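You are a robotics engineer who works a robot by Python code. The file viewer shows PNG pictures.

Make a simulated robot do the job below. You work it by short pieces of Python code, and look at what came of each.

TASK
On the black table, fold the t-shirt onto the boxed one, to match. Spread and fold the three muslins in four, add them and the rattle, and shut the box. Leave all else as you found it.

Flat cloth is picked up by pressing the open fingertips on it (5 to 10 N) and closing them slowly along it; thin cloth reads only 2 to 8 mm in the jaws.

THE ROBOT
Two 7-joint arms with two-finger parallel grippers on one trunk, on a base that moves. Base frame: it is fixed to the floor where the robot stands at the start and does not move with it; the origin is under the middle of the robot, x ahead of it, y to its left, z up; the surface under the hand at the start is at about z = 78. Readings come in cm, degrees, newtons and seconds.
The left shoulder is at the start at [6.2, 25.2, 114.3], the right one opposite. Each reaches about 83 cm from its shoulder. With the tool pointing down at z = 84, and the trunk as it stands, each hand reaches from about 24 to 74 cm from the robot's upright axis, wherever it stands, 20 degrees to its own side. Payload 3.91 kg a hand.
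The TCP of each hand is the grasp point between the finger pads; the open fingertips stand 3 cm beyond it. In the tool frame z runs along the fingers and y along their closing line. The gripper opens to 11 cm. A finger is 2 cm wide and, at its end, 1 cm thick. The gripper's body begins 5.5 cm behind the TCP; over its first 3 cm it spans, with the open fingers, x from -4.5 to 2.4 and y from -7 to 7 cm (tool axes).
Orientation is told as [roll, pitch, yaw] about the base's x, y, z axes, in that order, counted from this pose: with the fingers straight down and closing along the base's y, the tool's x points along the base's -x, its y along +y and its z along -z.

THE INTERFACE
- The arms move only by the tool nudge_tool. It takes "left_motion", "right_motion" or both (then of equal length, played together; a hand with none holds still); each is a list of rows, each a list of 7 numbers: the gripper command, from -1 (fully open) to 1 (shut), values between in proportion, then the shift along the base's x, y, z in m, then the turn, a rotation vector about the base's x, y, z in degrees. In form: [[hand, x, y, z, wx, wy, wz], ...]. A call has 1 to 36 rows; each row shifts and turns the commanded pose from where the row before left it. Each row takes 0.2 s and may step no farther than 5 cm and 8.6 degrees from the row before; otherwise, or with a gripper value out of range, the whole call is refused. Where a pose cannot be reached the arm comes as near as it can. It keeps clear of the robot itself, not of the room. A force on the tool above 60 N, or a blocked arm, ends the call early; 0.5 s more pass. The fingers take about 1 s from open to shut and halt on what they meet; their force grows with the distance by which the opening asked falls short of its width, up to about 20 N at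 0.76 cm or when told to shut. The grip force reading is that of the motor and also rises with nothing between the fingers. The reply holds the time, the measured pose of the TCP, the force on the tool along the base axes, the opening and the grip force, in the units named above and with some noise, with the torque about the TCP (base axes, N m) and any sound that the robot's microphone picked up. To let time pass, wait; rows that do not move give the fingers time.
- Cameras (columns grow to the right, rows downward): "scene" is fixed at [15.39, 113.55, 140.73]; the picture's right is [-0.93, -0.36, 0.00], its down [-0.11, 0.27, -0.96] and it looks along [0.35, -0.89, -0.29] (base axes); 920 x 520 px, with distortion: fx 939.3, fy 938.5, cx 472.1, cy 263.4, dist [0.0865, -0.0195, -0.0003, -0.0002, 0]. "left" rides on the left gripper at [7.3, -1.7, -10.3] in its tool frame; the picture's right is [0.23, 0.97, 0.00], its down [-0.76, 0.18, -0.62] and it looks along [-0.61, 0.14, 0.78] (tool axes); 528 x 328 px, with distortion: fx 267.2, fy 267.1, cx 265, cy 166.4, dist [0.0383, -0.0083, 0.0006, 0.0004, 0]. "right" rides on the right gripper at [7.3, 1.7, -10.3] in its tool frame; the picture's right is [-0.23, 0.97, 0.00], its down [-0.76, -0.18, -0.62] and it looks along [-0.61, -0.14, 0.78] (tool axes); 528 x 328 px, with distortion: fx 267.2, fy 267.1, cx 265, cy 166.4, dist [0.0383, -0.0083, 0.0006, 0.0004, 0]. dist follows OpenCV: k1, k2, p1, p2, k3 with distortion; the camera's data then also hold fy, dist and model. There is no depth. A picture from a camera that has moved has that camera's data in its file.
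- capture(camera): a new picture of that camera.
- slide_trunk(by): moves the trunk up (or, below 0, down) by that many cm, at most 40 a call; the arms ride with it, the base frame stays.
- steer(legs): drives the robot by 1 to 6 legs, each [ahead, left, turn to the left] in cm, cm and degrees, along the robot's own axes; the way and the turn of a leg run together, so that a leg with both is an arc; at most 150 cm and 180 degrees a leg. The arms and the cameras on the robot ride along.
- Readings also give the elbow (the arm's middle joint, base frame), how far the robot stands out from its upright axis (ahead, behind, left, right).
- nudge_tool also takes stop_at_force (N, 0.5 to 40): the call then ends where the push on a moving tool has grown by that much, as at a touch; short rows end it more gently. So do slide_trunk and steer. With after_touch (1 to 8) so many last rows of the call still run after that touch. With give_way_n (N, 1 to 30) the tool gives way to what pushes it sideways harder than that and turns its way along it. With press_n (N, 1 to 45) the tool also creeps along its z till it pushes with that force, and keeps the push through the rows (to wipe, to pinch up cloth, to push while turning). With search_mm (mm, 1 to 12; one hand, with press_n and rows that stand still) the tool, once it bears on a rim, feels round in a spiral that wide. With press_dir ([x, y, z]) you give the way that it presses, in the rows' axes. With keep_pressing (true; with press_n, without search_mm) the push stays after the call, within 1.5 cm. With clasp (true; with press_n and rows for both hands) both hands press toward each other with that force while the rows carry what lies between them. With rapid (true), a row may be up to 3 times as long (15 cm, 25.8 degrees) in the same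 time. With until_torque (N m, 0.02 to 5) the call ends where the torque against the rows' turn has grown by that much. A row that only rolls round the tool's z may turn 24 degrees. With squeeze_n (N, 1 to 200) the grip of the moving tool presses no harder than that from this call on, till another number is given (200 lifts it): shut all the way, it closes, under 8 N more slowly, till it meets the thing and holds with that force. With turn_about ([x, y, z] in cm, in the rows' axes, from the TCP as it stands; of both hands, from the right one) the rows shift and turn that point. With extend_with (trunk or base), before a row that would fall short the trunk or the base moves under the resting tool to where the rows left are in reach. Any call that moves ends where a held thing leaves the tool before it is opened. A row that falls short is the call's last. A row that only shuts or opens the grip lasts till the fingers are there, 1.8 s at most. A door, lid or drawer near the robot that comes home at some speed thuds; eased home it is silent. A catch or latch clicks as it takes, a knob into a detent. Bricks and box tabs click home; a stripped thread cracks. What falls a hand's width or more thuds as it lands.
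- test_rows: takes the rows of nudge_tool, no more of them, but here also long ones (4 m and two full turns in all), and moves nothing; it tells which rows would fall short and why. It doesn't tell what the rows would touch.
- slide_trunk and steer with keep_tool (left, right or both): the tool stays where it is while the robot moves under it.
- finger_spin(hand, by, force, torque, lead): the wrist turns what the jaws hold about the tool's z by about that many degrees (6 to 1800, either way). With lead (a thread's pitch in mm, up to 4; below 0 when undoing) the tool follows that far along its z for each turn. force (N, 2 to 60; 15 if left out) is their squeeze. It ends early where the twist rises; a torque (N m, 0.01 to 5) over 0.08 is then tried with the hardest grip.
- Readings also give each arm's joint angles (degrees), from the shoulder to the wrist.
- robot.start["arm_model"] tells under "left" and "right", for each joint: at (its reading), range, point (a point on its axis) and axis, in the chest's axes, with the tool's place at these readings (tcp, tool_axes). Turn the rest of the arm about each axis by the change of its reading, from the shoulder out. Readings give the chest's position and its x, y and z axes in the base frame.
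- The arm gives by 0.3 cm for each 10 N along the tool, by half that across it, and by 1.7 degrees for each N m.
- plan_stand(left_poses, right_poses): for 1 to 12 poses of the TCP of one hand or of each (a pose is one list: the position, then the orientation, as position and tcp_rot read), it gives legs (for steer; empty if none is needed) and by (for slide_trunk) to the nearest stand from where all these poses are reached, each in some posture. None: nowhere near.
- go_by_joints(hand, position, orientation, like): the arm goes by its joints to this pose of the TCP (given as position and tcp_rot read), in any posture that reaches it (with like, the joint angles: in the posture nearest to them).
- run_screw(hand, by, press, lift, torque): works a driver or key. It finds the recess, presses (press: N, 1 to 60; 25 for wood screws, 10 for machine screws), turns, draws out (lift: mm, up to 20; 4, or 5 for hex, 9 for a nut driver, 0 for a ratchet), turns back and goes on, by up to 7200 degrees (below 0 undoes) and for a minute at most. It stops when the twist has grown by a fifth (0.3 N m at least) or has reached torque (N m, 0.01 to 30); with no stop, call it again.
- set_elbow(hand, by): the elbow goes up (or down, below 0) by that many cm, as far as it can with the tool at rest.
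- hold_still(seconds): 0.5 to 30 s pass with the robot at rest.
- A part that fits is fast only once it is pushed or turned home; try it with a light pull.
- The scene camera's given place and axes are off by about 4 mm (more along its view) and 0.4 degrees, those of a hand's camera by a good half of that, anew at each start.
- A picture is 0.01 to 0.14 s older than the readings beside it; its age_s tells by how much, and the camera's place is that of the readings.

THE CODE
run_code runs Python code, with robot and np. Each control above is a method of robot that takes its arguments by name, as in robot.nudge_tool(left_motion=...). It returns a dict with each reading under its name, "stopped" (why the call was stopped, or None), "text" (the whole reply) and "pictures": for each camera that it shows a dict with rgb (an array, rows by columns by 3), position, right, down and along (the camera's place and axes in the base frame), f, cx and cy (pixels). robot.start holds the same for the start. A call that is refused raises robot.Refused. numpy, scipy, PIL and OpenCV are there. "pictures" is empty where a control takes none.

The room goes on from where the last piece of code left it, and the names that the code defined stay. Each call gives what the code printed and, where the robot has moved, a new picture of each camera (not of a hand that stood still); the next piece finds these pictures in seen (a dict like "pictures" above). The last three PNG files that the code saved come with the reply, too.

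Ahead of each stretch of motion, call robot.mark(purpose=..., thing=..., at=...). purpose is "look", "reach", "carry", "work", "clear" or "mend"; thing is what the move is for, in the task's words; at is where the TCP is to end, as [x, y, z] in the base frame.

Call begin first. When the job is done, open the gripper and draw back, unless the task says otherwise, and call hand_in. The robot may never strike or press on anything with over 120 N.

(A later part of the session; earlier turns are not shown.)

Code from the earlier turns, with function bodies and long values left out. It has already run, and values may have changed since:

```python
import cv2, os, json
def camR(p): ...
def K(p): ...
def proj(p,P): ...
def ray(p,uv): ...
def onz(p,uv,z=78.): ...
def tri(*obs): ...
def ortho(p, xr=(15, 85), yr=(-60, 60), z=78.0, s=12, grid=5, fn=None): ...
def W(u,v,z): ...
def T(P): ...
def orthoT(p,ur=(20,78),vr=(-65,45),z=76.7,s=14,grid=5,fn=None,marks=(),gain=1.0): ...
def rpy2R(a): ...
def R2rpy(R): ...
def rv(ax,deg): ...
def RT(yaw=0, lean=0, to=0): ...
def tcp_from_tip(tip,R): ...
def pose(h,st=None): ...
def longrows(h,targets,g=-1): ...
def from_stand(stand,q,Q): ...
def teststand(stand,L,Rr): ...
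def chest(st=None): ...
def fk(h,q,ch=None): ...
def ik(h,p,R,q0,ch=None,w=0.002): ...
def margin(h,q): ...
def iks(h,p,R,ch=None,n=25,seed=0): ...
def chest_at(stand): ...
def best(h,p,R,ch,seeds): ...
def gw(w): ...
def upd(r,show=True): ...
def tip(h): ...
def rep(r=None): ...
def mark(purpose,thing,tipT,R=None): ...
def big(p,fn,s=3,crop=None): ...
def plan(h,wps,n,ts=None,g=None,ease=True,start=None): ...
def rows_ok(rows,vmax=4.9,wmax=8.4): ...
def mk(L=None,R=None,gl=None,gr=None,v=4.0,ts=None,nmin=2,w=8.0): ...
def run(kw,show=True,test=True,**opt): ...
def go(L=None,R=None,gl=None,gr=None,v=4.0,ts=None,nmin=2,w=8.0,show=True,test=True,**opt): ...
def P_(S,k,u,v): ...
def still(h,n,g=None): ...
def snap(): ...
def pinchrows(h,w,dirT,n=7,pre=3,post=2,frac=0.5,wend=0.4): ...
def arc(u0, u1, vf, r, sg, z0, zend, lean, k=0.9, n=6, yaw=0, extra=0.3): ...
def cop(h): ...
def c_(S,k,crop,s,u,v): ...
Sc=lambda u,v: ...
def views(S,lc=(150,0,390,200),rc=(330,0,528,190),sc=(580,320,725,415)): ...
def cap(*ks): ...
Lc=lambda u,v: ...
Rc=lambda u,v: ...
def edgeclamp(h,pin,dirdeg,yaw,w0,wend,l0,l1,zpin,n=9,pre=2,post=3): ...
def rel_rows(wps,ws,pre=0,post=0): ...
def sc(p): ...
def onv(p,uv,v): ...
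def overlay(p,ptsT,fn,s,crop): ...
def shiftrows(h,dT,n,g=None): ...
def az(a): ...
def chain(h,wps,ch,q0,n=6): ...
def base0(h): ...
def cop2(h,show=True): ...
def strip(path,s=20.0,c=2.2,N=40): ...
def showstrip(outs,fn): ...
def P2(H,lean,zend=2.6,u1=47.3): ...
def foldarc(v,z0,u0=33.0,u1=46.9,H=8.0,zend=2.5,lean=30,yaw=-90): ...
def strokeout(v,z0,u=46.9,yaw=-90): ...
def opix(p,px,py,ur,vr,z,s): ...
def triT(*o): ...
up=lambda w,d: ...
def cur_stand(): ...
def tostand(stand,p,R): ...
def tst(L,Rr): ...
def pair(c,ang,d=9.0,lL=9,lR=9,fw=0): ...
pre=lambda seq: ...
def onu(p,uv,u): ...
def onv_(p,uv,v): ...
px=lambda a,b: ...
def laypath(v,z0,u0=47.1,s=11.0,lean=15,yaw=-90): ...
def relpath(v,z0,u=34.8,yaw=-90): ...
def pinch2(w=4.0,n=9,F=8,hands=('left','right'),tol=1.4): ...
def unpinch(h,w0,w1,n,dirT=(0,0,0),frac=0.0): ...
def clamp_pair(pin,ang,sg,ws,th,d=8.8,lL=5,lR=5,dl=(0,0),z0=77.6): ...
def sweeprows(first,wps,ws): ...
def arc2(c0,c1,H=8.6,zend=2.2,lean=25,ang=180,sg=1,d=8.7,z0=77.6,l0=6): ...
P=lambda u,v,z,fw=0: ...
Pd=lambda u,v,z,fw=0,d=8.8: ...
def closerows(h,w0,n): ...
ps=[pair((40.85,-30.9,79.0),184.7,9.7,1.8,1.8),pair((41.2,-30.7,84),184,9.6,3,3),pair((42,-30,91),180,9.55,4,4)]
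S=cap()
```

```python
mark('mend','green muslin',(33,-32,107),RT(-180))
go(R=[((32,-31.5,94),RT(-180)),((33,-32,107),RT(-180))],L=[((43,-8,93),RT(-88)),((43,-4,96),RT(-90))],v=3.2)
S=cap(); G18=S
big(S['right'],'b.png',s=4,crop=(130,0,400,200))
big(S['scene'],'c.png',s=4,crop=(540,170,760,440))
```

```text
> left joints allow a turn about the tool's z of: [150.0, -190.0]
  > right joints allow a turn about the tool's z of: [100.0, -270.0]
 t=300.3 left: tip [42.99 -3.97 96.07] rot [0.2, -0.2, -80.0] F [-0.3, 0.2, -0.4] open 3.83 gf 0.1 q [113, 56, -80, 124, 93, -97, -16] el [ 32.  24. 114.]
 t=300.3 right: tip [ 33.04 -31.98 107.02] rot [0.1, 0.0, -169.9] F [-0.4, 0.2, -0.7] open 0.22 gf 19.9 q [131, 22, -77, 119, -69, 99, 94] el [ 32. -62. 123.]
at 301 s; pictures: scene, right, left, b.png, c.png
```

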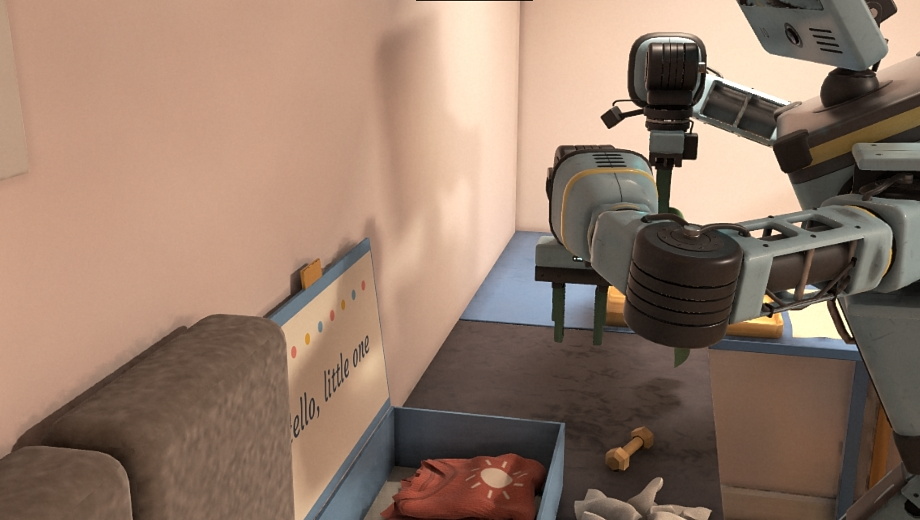

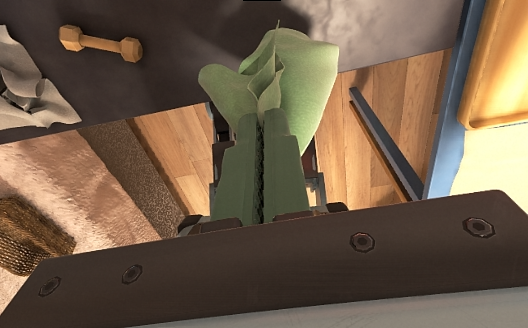

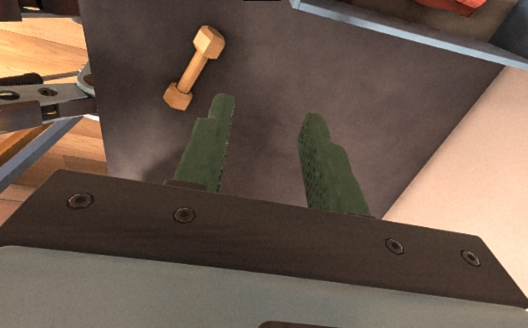

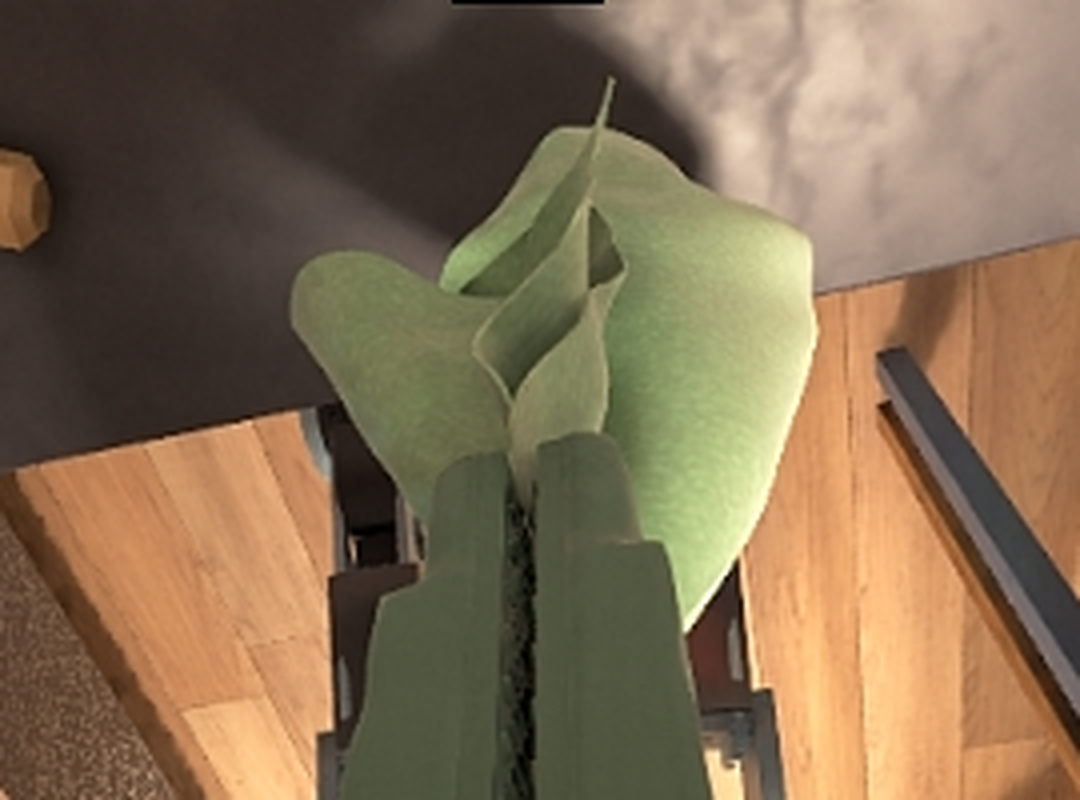

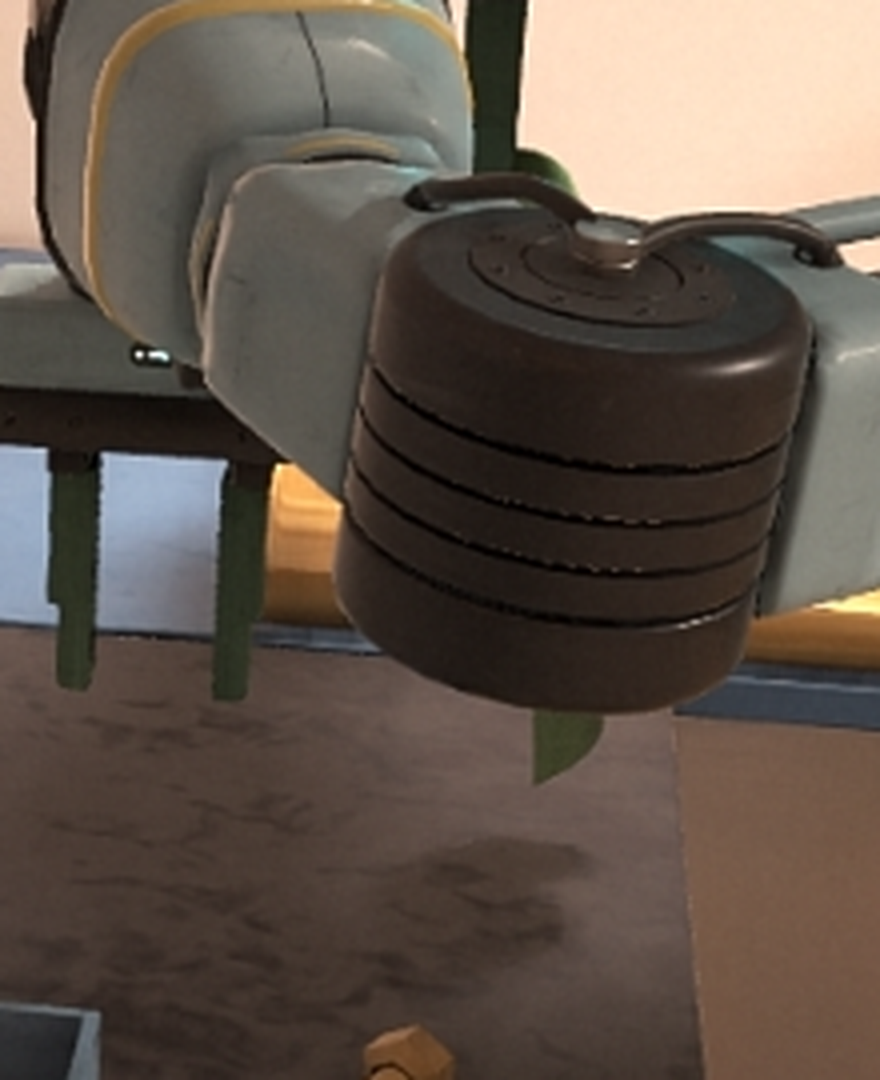

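```python
mark('mend','green muslin',(57,-32,80.5),RT(-180))
go(R=[((35.5,-32,102.5),RT(-180)),((44.5,-32,92),RT(-180)),((53,-32,82.5),RT(-180)),((57,-32,80.5),RT(-180))],v=3.0)
S=cap(); G19=S
orthoT(sc(S['scene']),ur=(24,64),vr=(-52,-12),z=77.8,s=24,grid=2,fn='a.png')
big(S['right'],'b.png',s=2)
big(S['scene'],'c.png',s=5,crop=(470,300,720,440))
```

```text
> right joints allow a turn about the tool's z of: [120.0, -220.0]
 t=304.4 left: tip [42.97 -4.   96.06] rot [0.2, -0.2, -80.0] F [-0.3, -0.3, -0.1] open 3.83 gf 0.1 q [113, 56, -80, 124, 93, -97, -16] el [ 32.  24. 114.]
 t=304.4 right: tip [ 56.96 -31.99  80.51] rot [-0.3, 0.2, -170.4] F [-0.5, 0.0, -0.5] open 0.22 gf 20.2 q [106, 6, -95, 62, -96, 79, 51] el [ 35. -53. 108.]
at 304 s; pictures: scene, right, a.png, b.png, c.png
```

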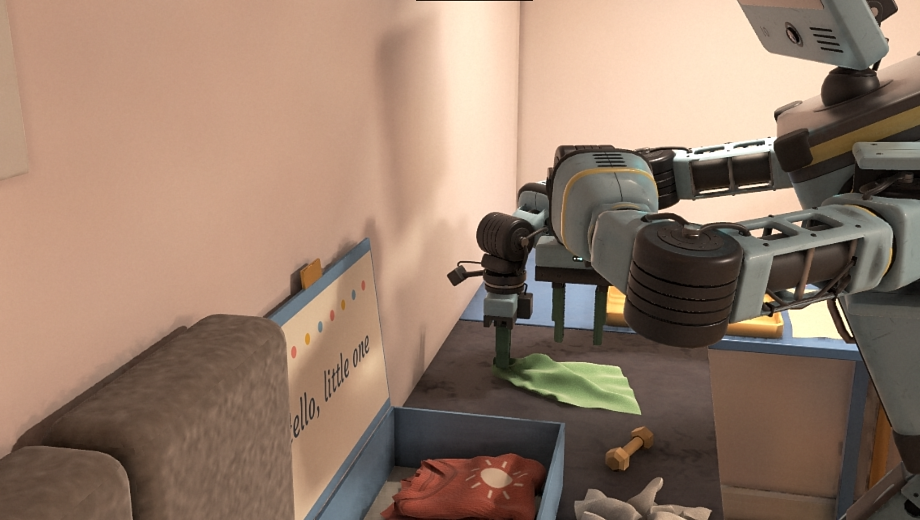

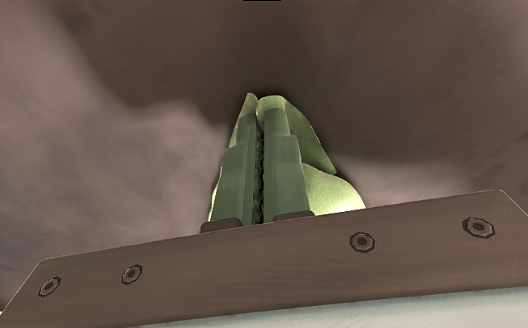

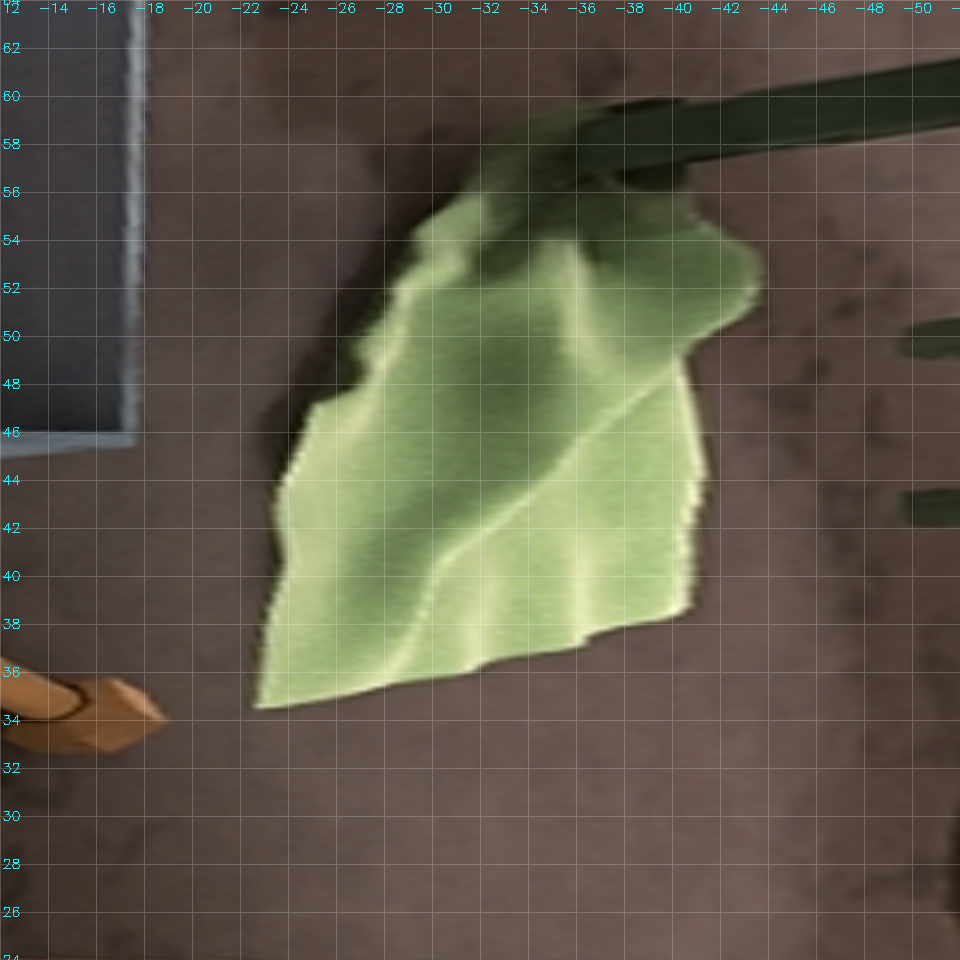

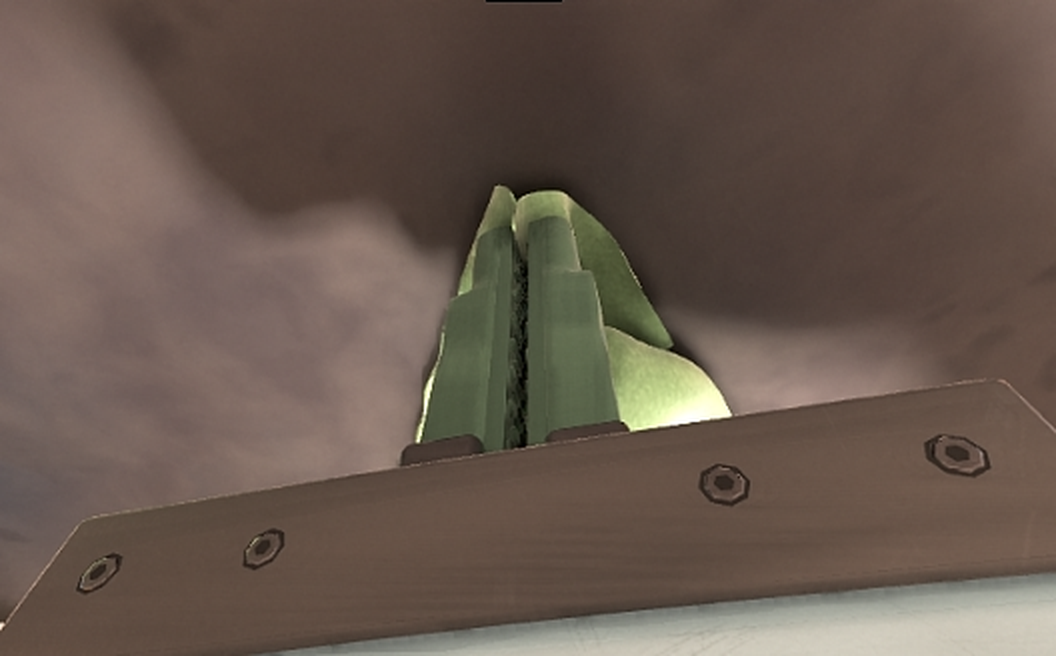

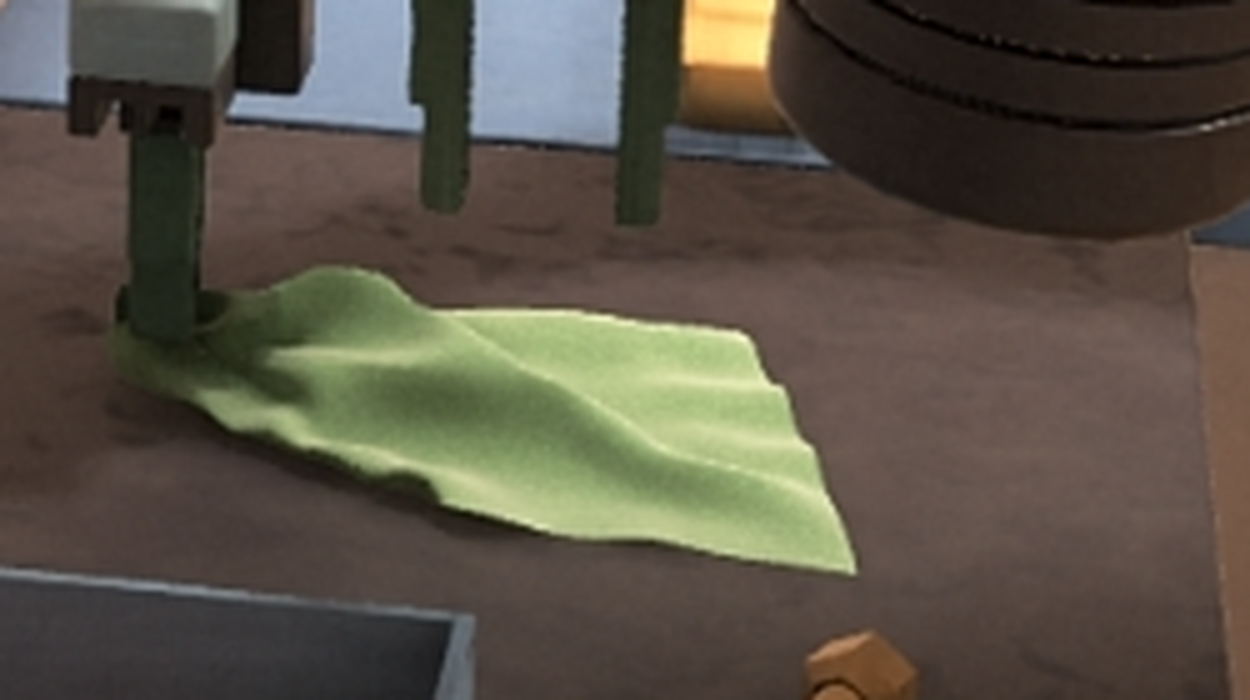

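```python
mark('reach','green muslin',(38.2,-33,77.7),RT(13))
go(L=[((40,-20,92),RT(-35)),((38.0,-32.5,84.5),RT(13))],gl=4,v=3.5,w=8.3)
S=cap('left','scene'); G20=S
orthoT(S['left'],ur=(30,50),vr=(-46,-18),z=77.7,s=44,grid=1,fn='a.png')
big(S['left'],'b.png',s=3)
```

```text
> left joints allow a turn about the tool's z of: [280.0, -70.0]
 t=307.6 left: tip [ 37.99 -32.53  84.52] rot [-0.2, 0.2, 22.9] F [-0.4, 0.2, 0.0] open 3.83 gf 0.1 q [103, 7, -90, 101, 77, -90, 113] el [ 41.  -2. 107.]
 t=307.6 right: tip [ 56.95 -32.    80.52] rot [-0.3, 0.2, -170.4] F [-0.4, 0.2, -0.5] open 0.22 gf 19.9 q [106, 6, -95, 62, -96, 80, 51] el [ 35. -54. 108.]
at 308 s; pictures: scene, left, a.png, b.png
```

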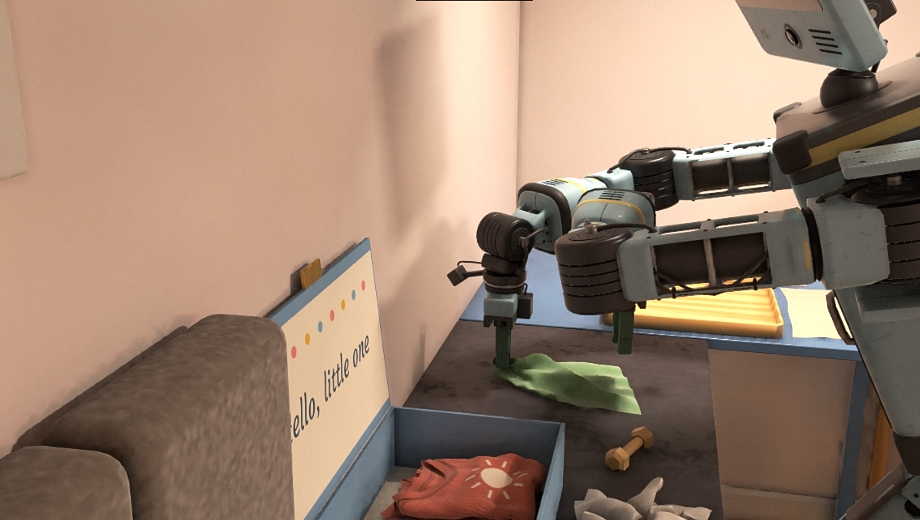

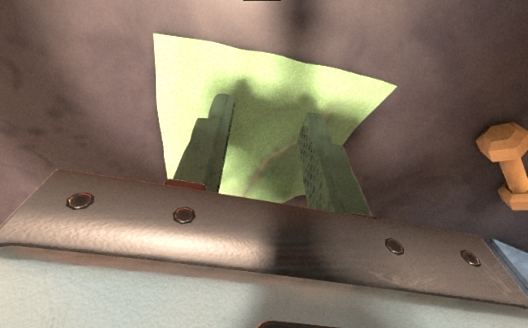

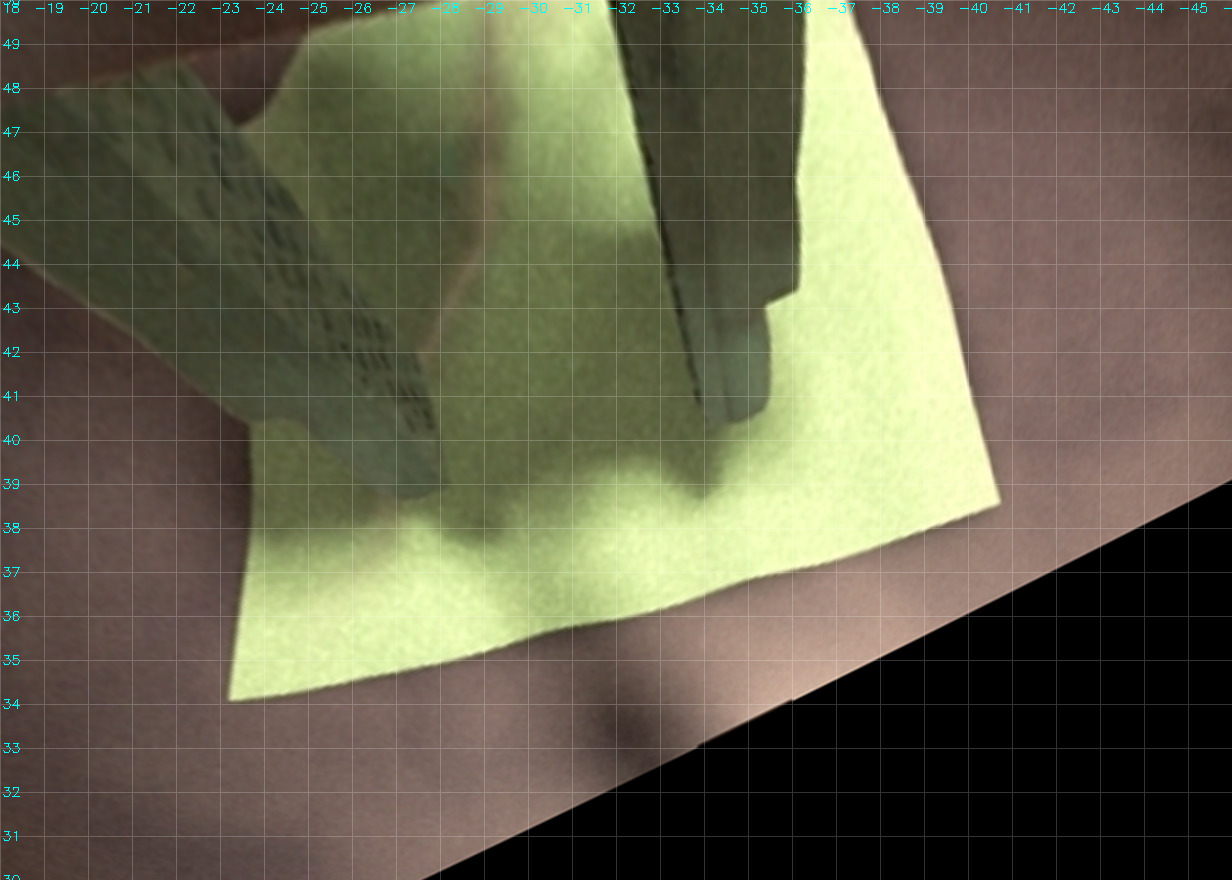

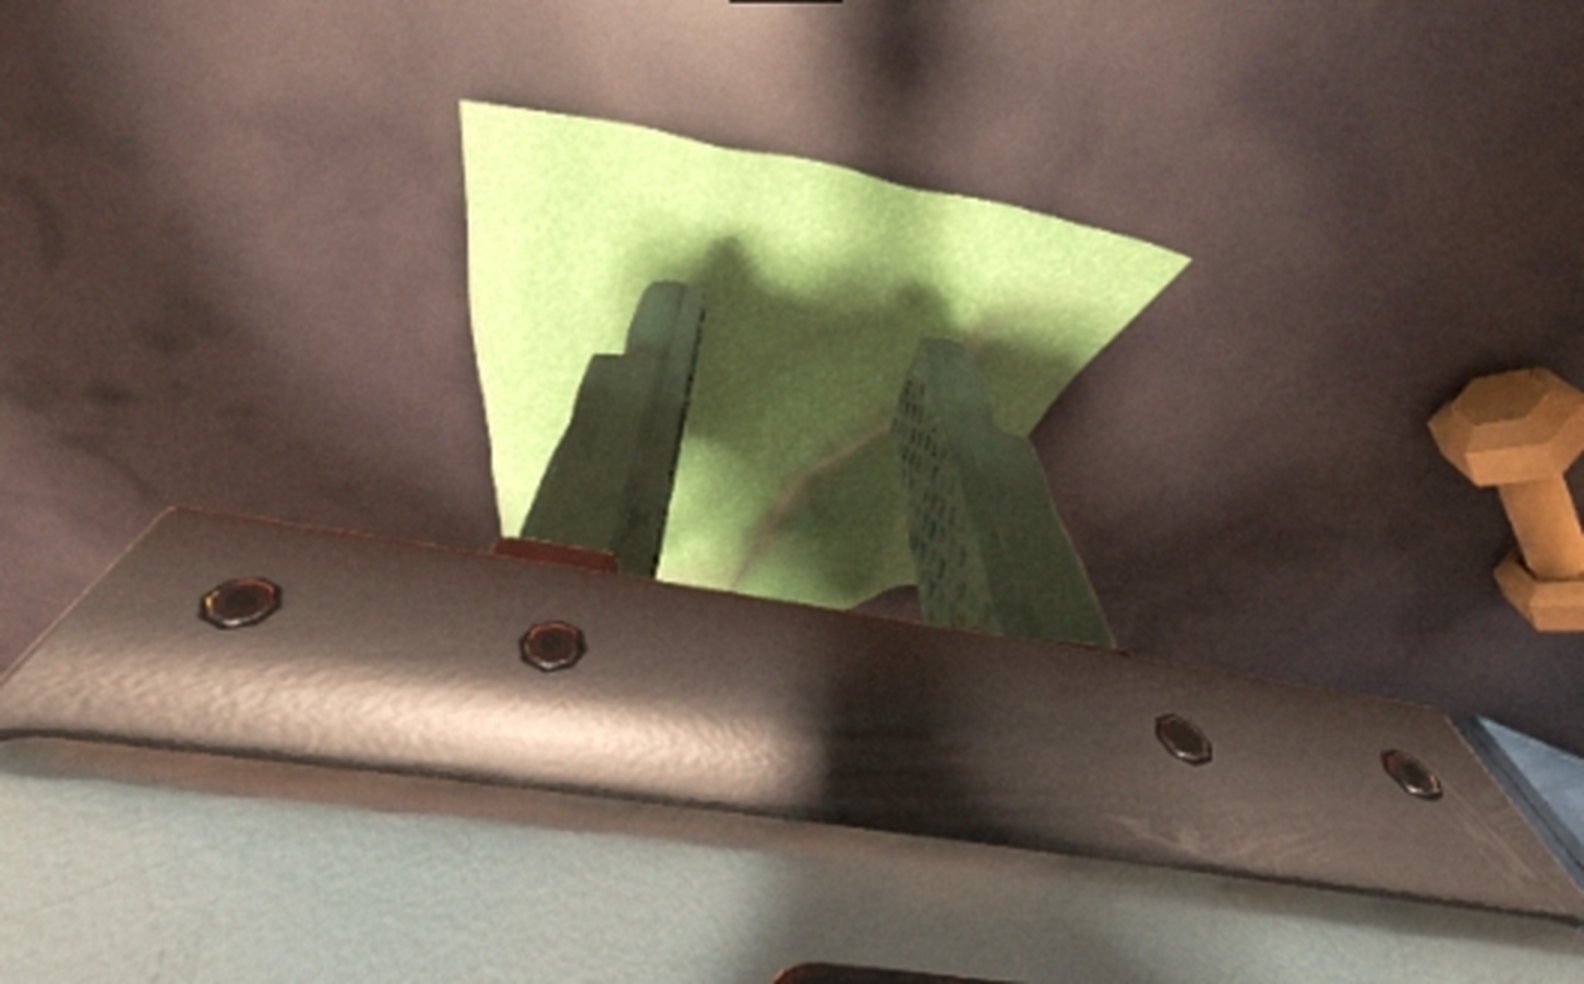

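```python
ims=[cap('scene')['scene']['rgb'].astype(float) for _ in range(6)]
p=dict(S['scene']); p['rgb']=np.clip(np.mean(ims,0)*1.1,0,255).astype(np.uint8)
big(p,'a.png',s=12,crop=(550,355,660,425))
ims=[cap('left')['left']['rgb'].astype(float) for _ in range(6)]
q=dict(S['left']); q['rgb']=np.clip((np.mean(ims,0)/255)**2.2*255,0,255).astype(np.uint8)
big(q,'b.png',s=10,crop=(135,20,235,110)); big(q,'c.png',s=10,crop=(320,55,420,145))
```

```text
at 308 s; pictures: a.png, b.png, c.png
```

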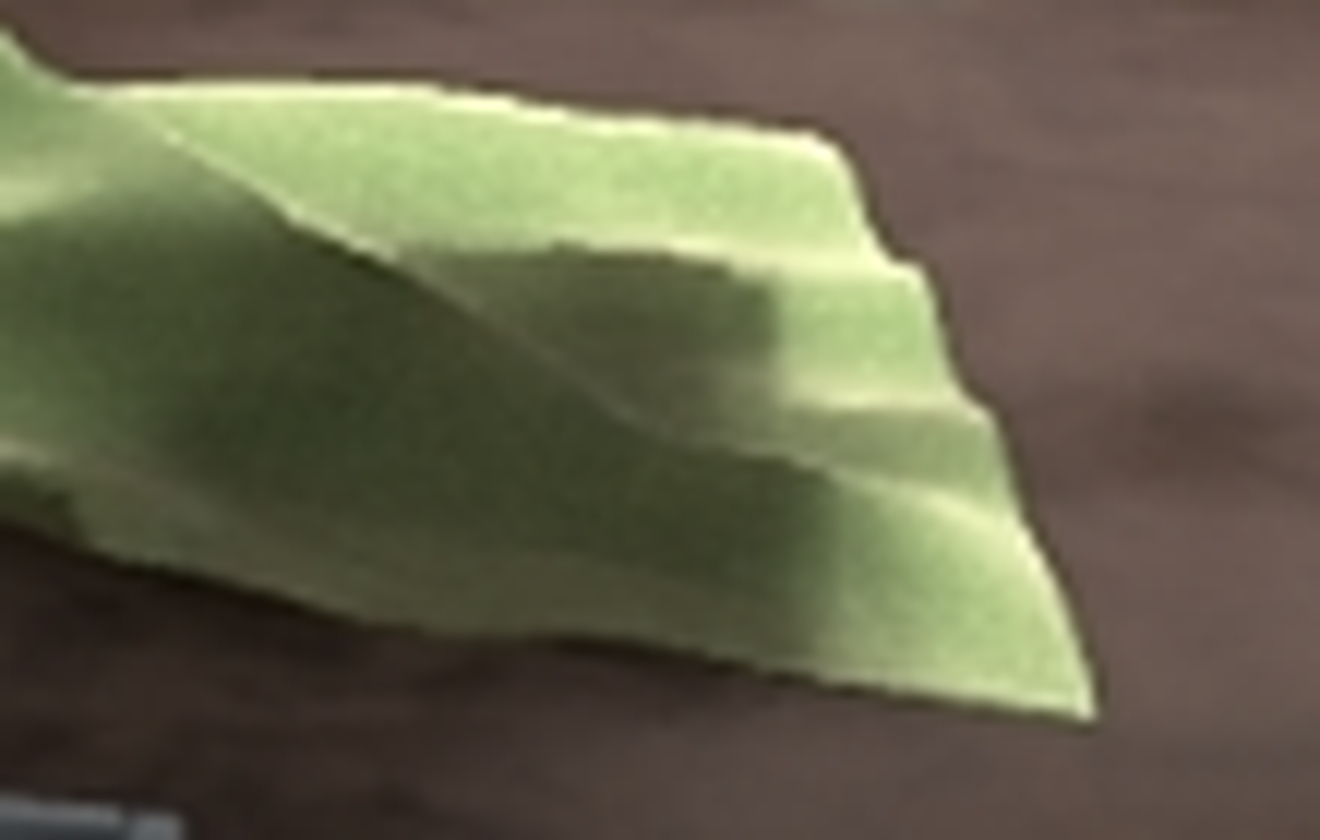

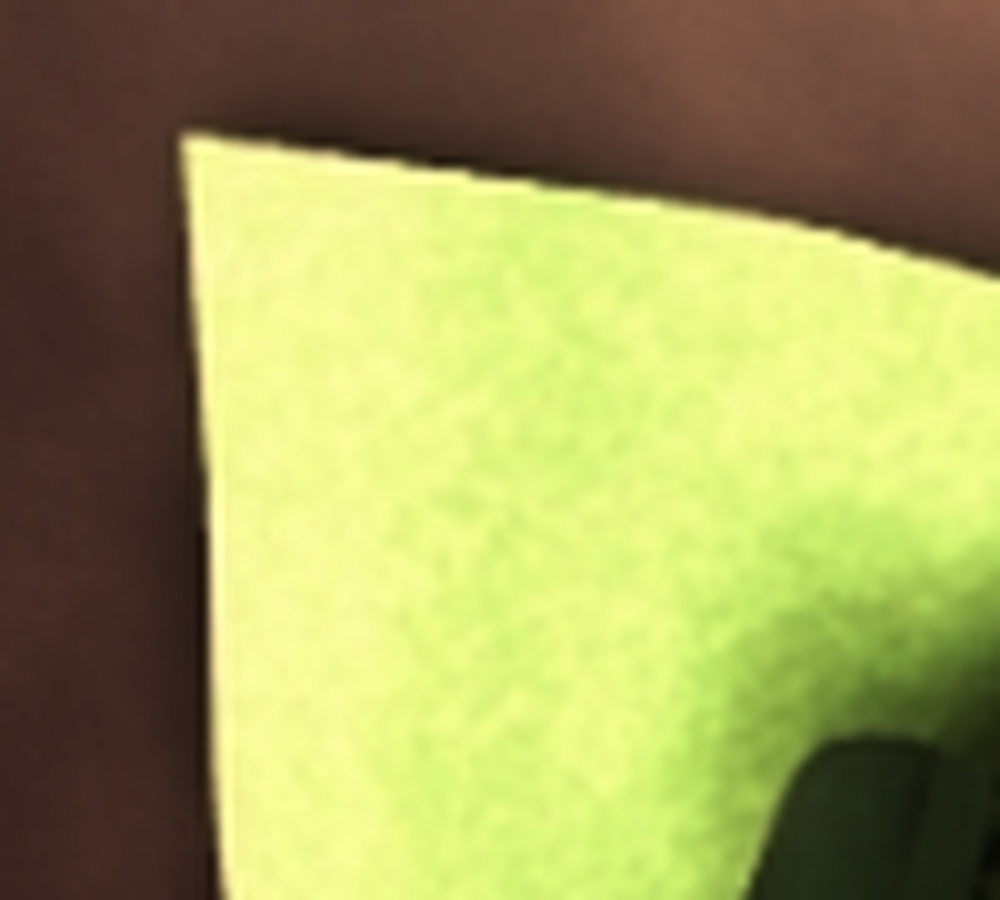

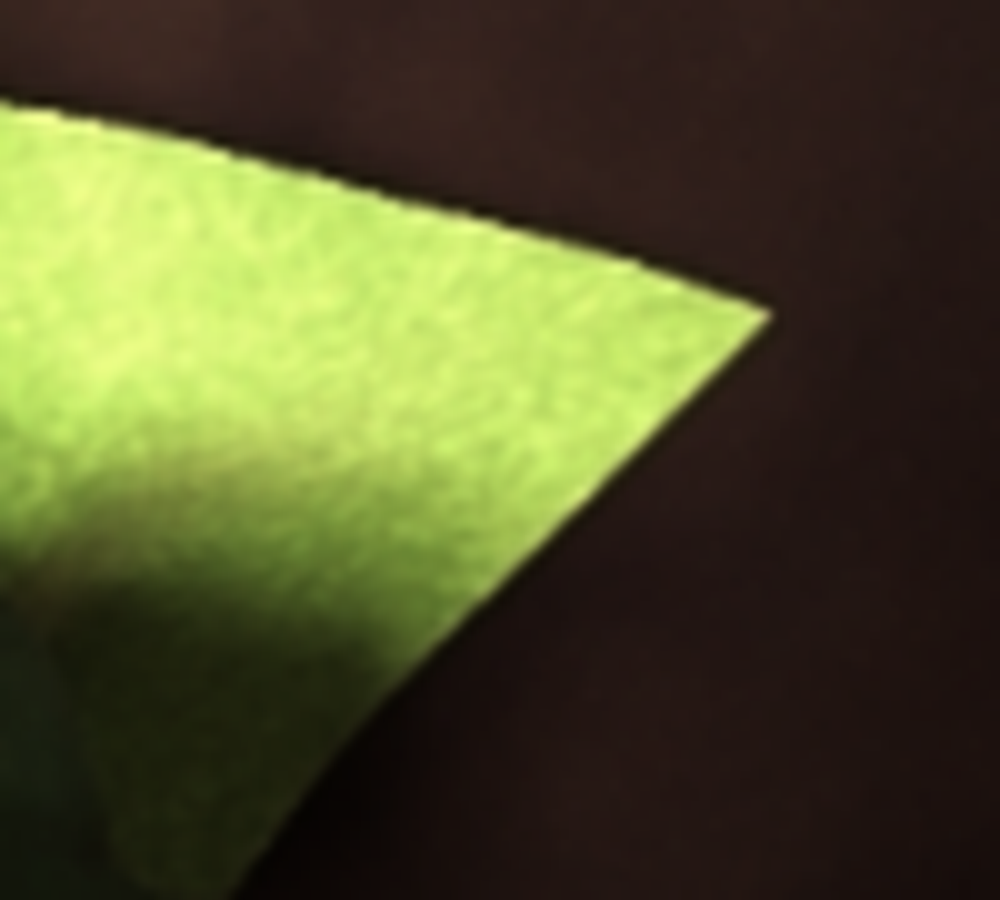

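```python
go(L=[((37.85,-34.4,79.0),RT(16))],gl=4.2,v=2,nmin=4)
ims=[cap('left')['left'] for _ in range(5)]
q=dict(ims[-1]); G21=dict(q); q['rgb']=np.clip((np.mean([i['rgb'].astype(float) for i in ims],0)/255)**1.3*255,0,255).astype(np.uint8)
big(q,'b.png',s=8,crop=(110,50,250,160)); big(q,'c.png',s=3)
orthoT(q,ur=(30,46),vr=(-46,-18),z=77.7,s=44,grid=1,fn='a.png')
```

```text
> left joints allow a turn about the tool's z of: [290.0, -60.0]
 t=308.9 left: tip [ 37.84 -34.35  78.93] rot [0.4, -0.1, 26.0] F [-0.3, 0.0, 0.3] open 4.23 gf 0.1 q [98, 3, -95, 94, 72, -86, 114] el [ 40.  -4. 104.]
 t=308.9 right: tip [ 56.93 -32.01  80.52] rot [-0.3, 0.2, -170.4] F [-0.3, 0.2, -0.4] open 0.22 gf 20.2 q [106, 6, -95, 62, -96, 80, 51] el [ 35. -53. 108.]
at 309 s; pictures: scene, left, b.png, c.png, a.png
```

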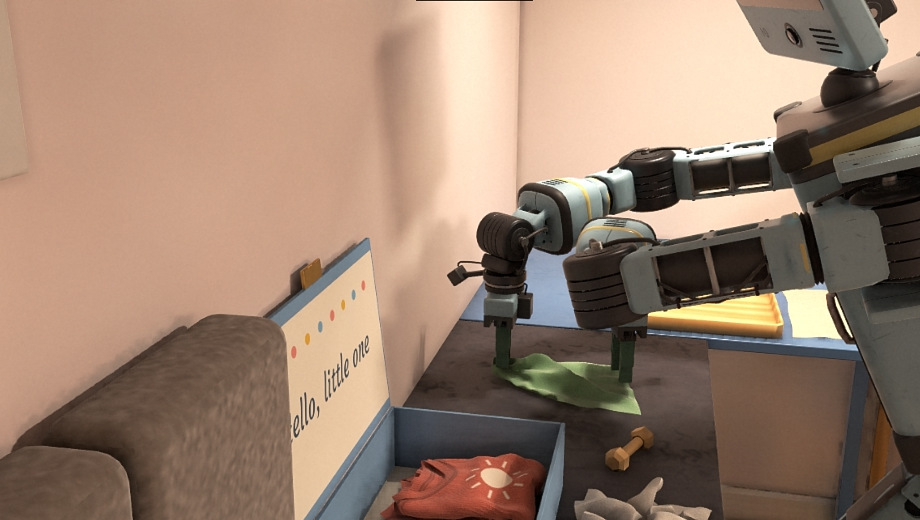

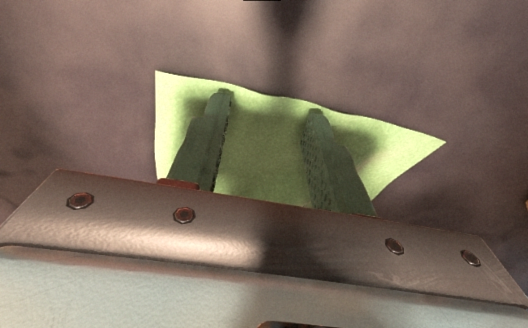

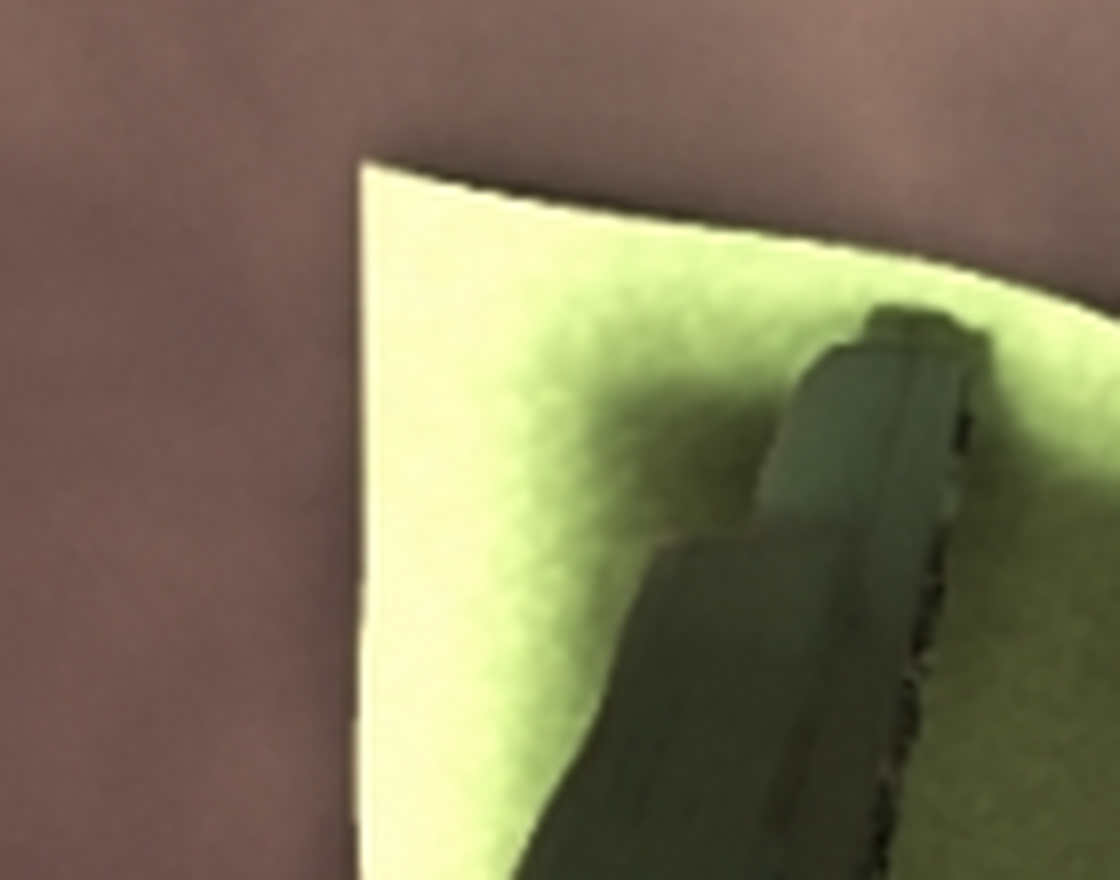

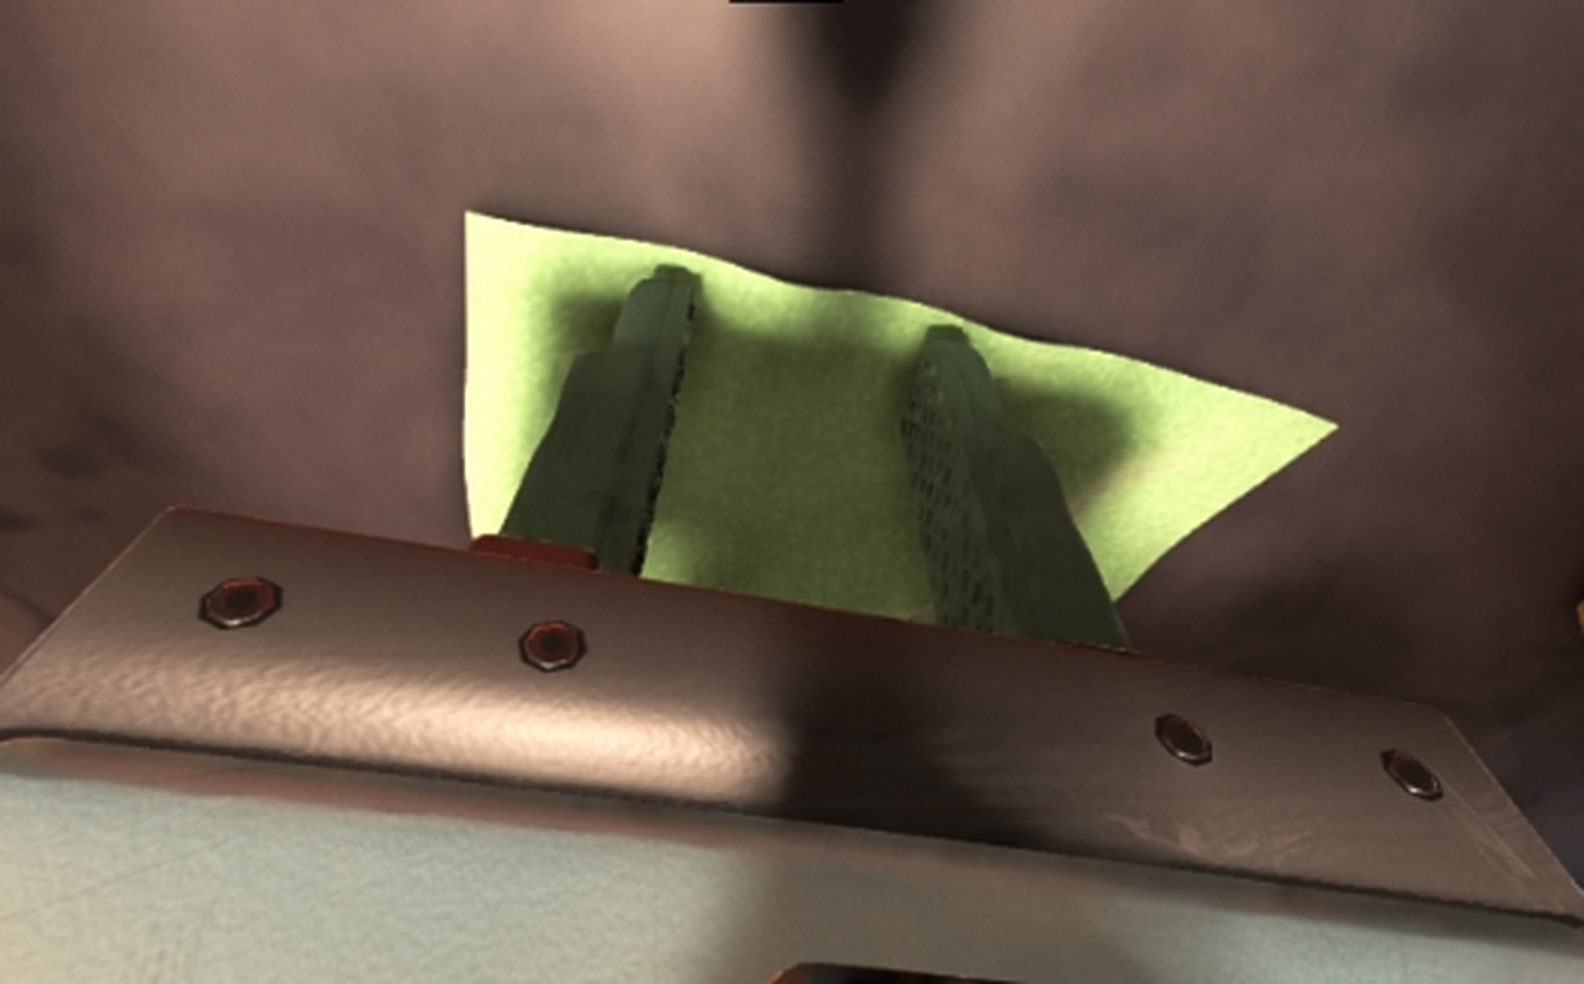

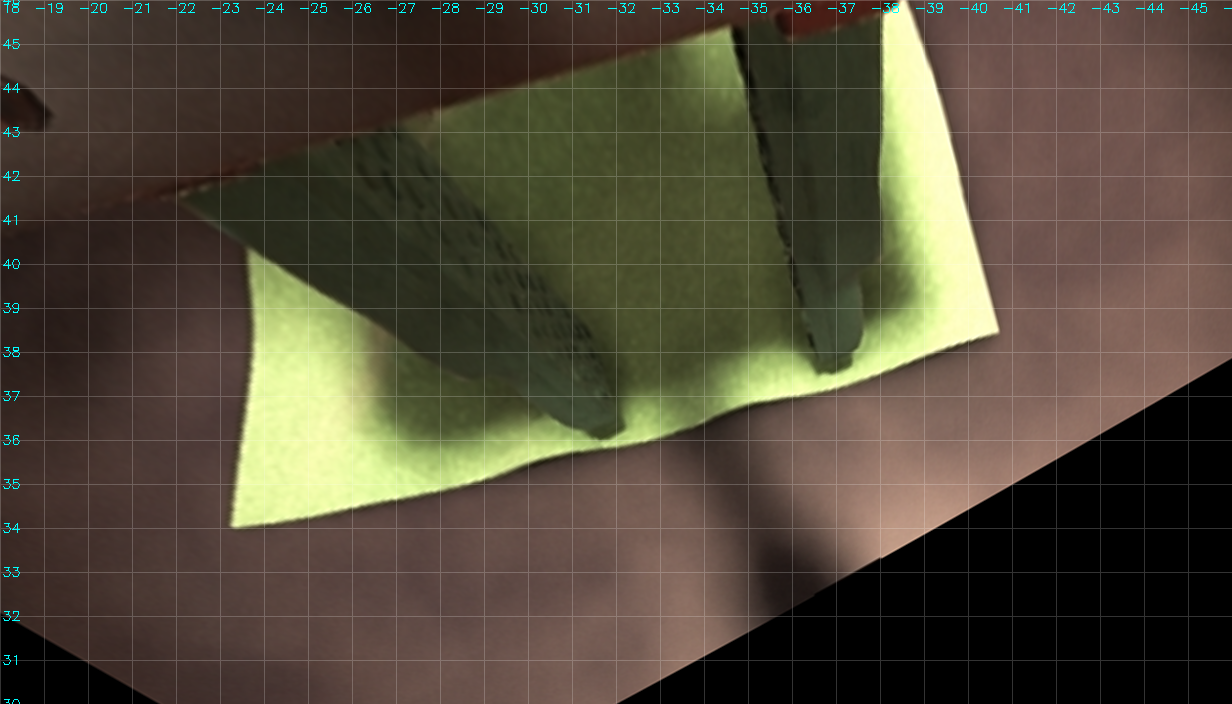

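```python
ims=[cap('left')['left']['rgb'].astype(float) for _ in range(12)]
m=np.mean(ims,0); q=dict(G21)
g=m[...,2]; hp=g/ (cv2.GaussianBlur(g,(0,0),5)+1)
q['rgb']=np.clip((hp-1)*1500+128,0,255).astype(np.uint8)[...,None].repeat(3,2)
orthoT(q,ur=(33,46),vr=(-42,-22),z=77.7,s=70,grid=0,fn='a.png')
q['rgb']=np.clip(g*1.25,0,255).astype(np.uint8)[...,None].repeat(3,2)
orthoT(q,ur=(33,46),vr=(-42,-22),z=77.7,s=70,grid=0,fn='b.png')
```

```text
at 309 s; pictures: a.png, b.png
```

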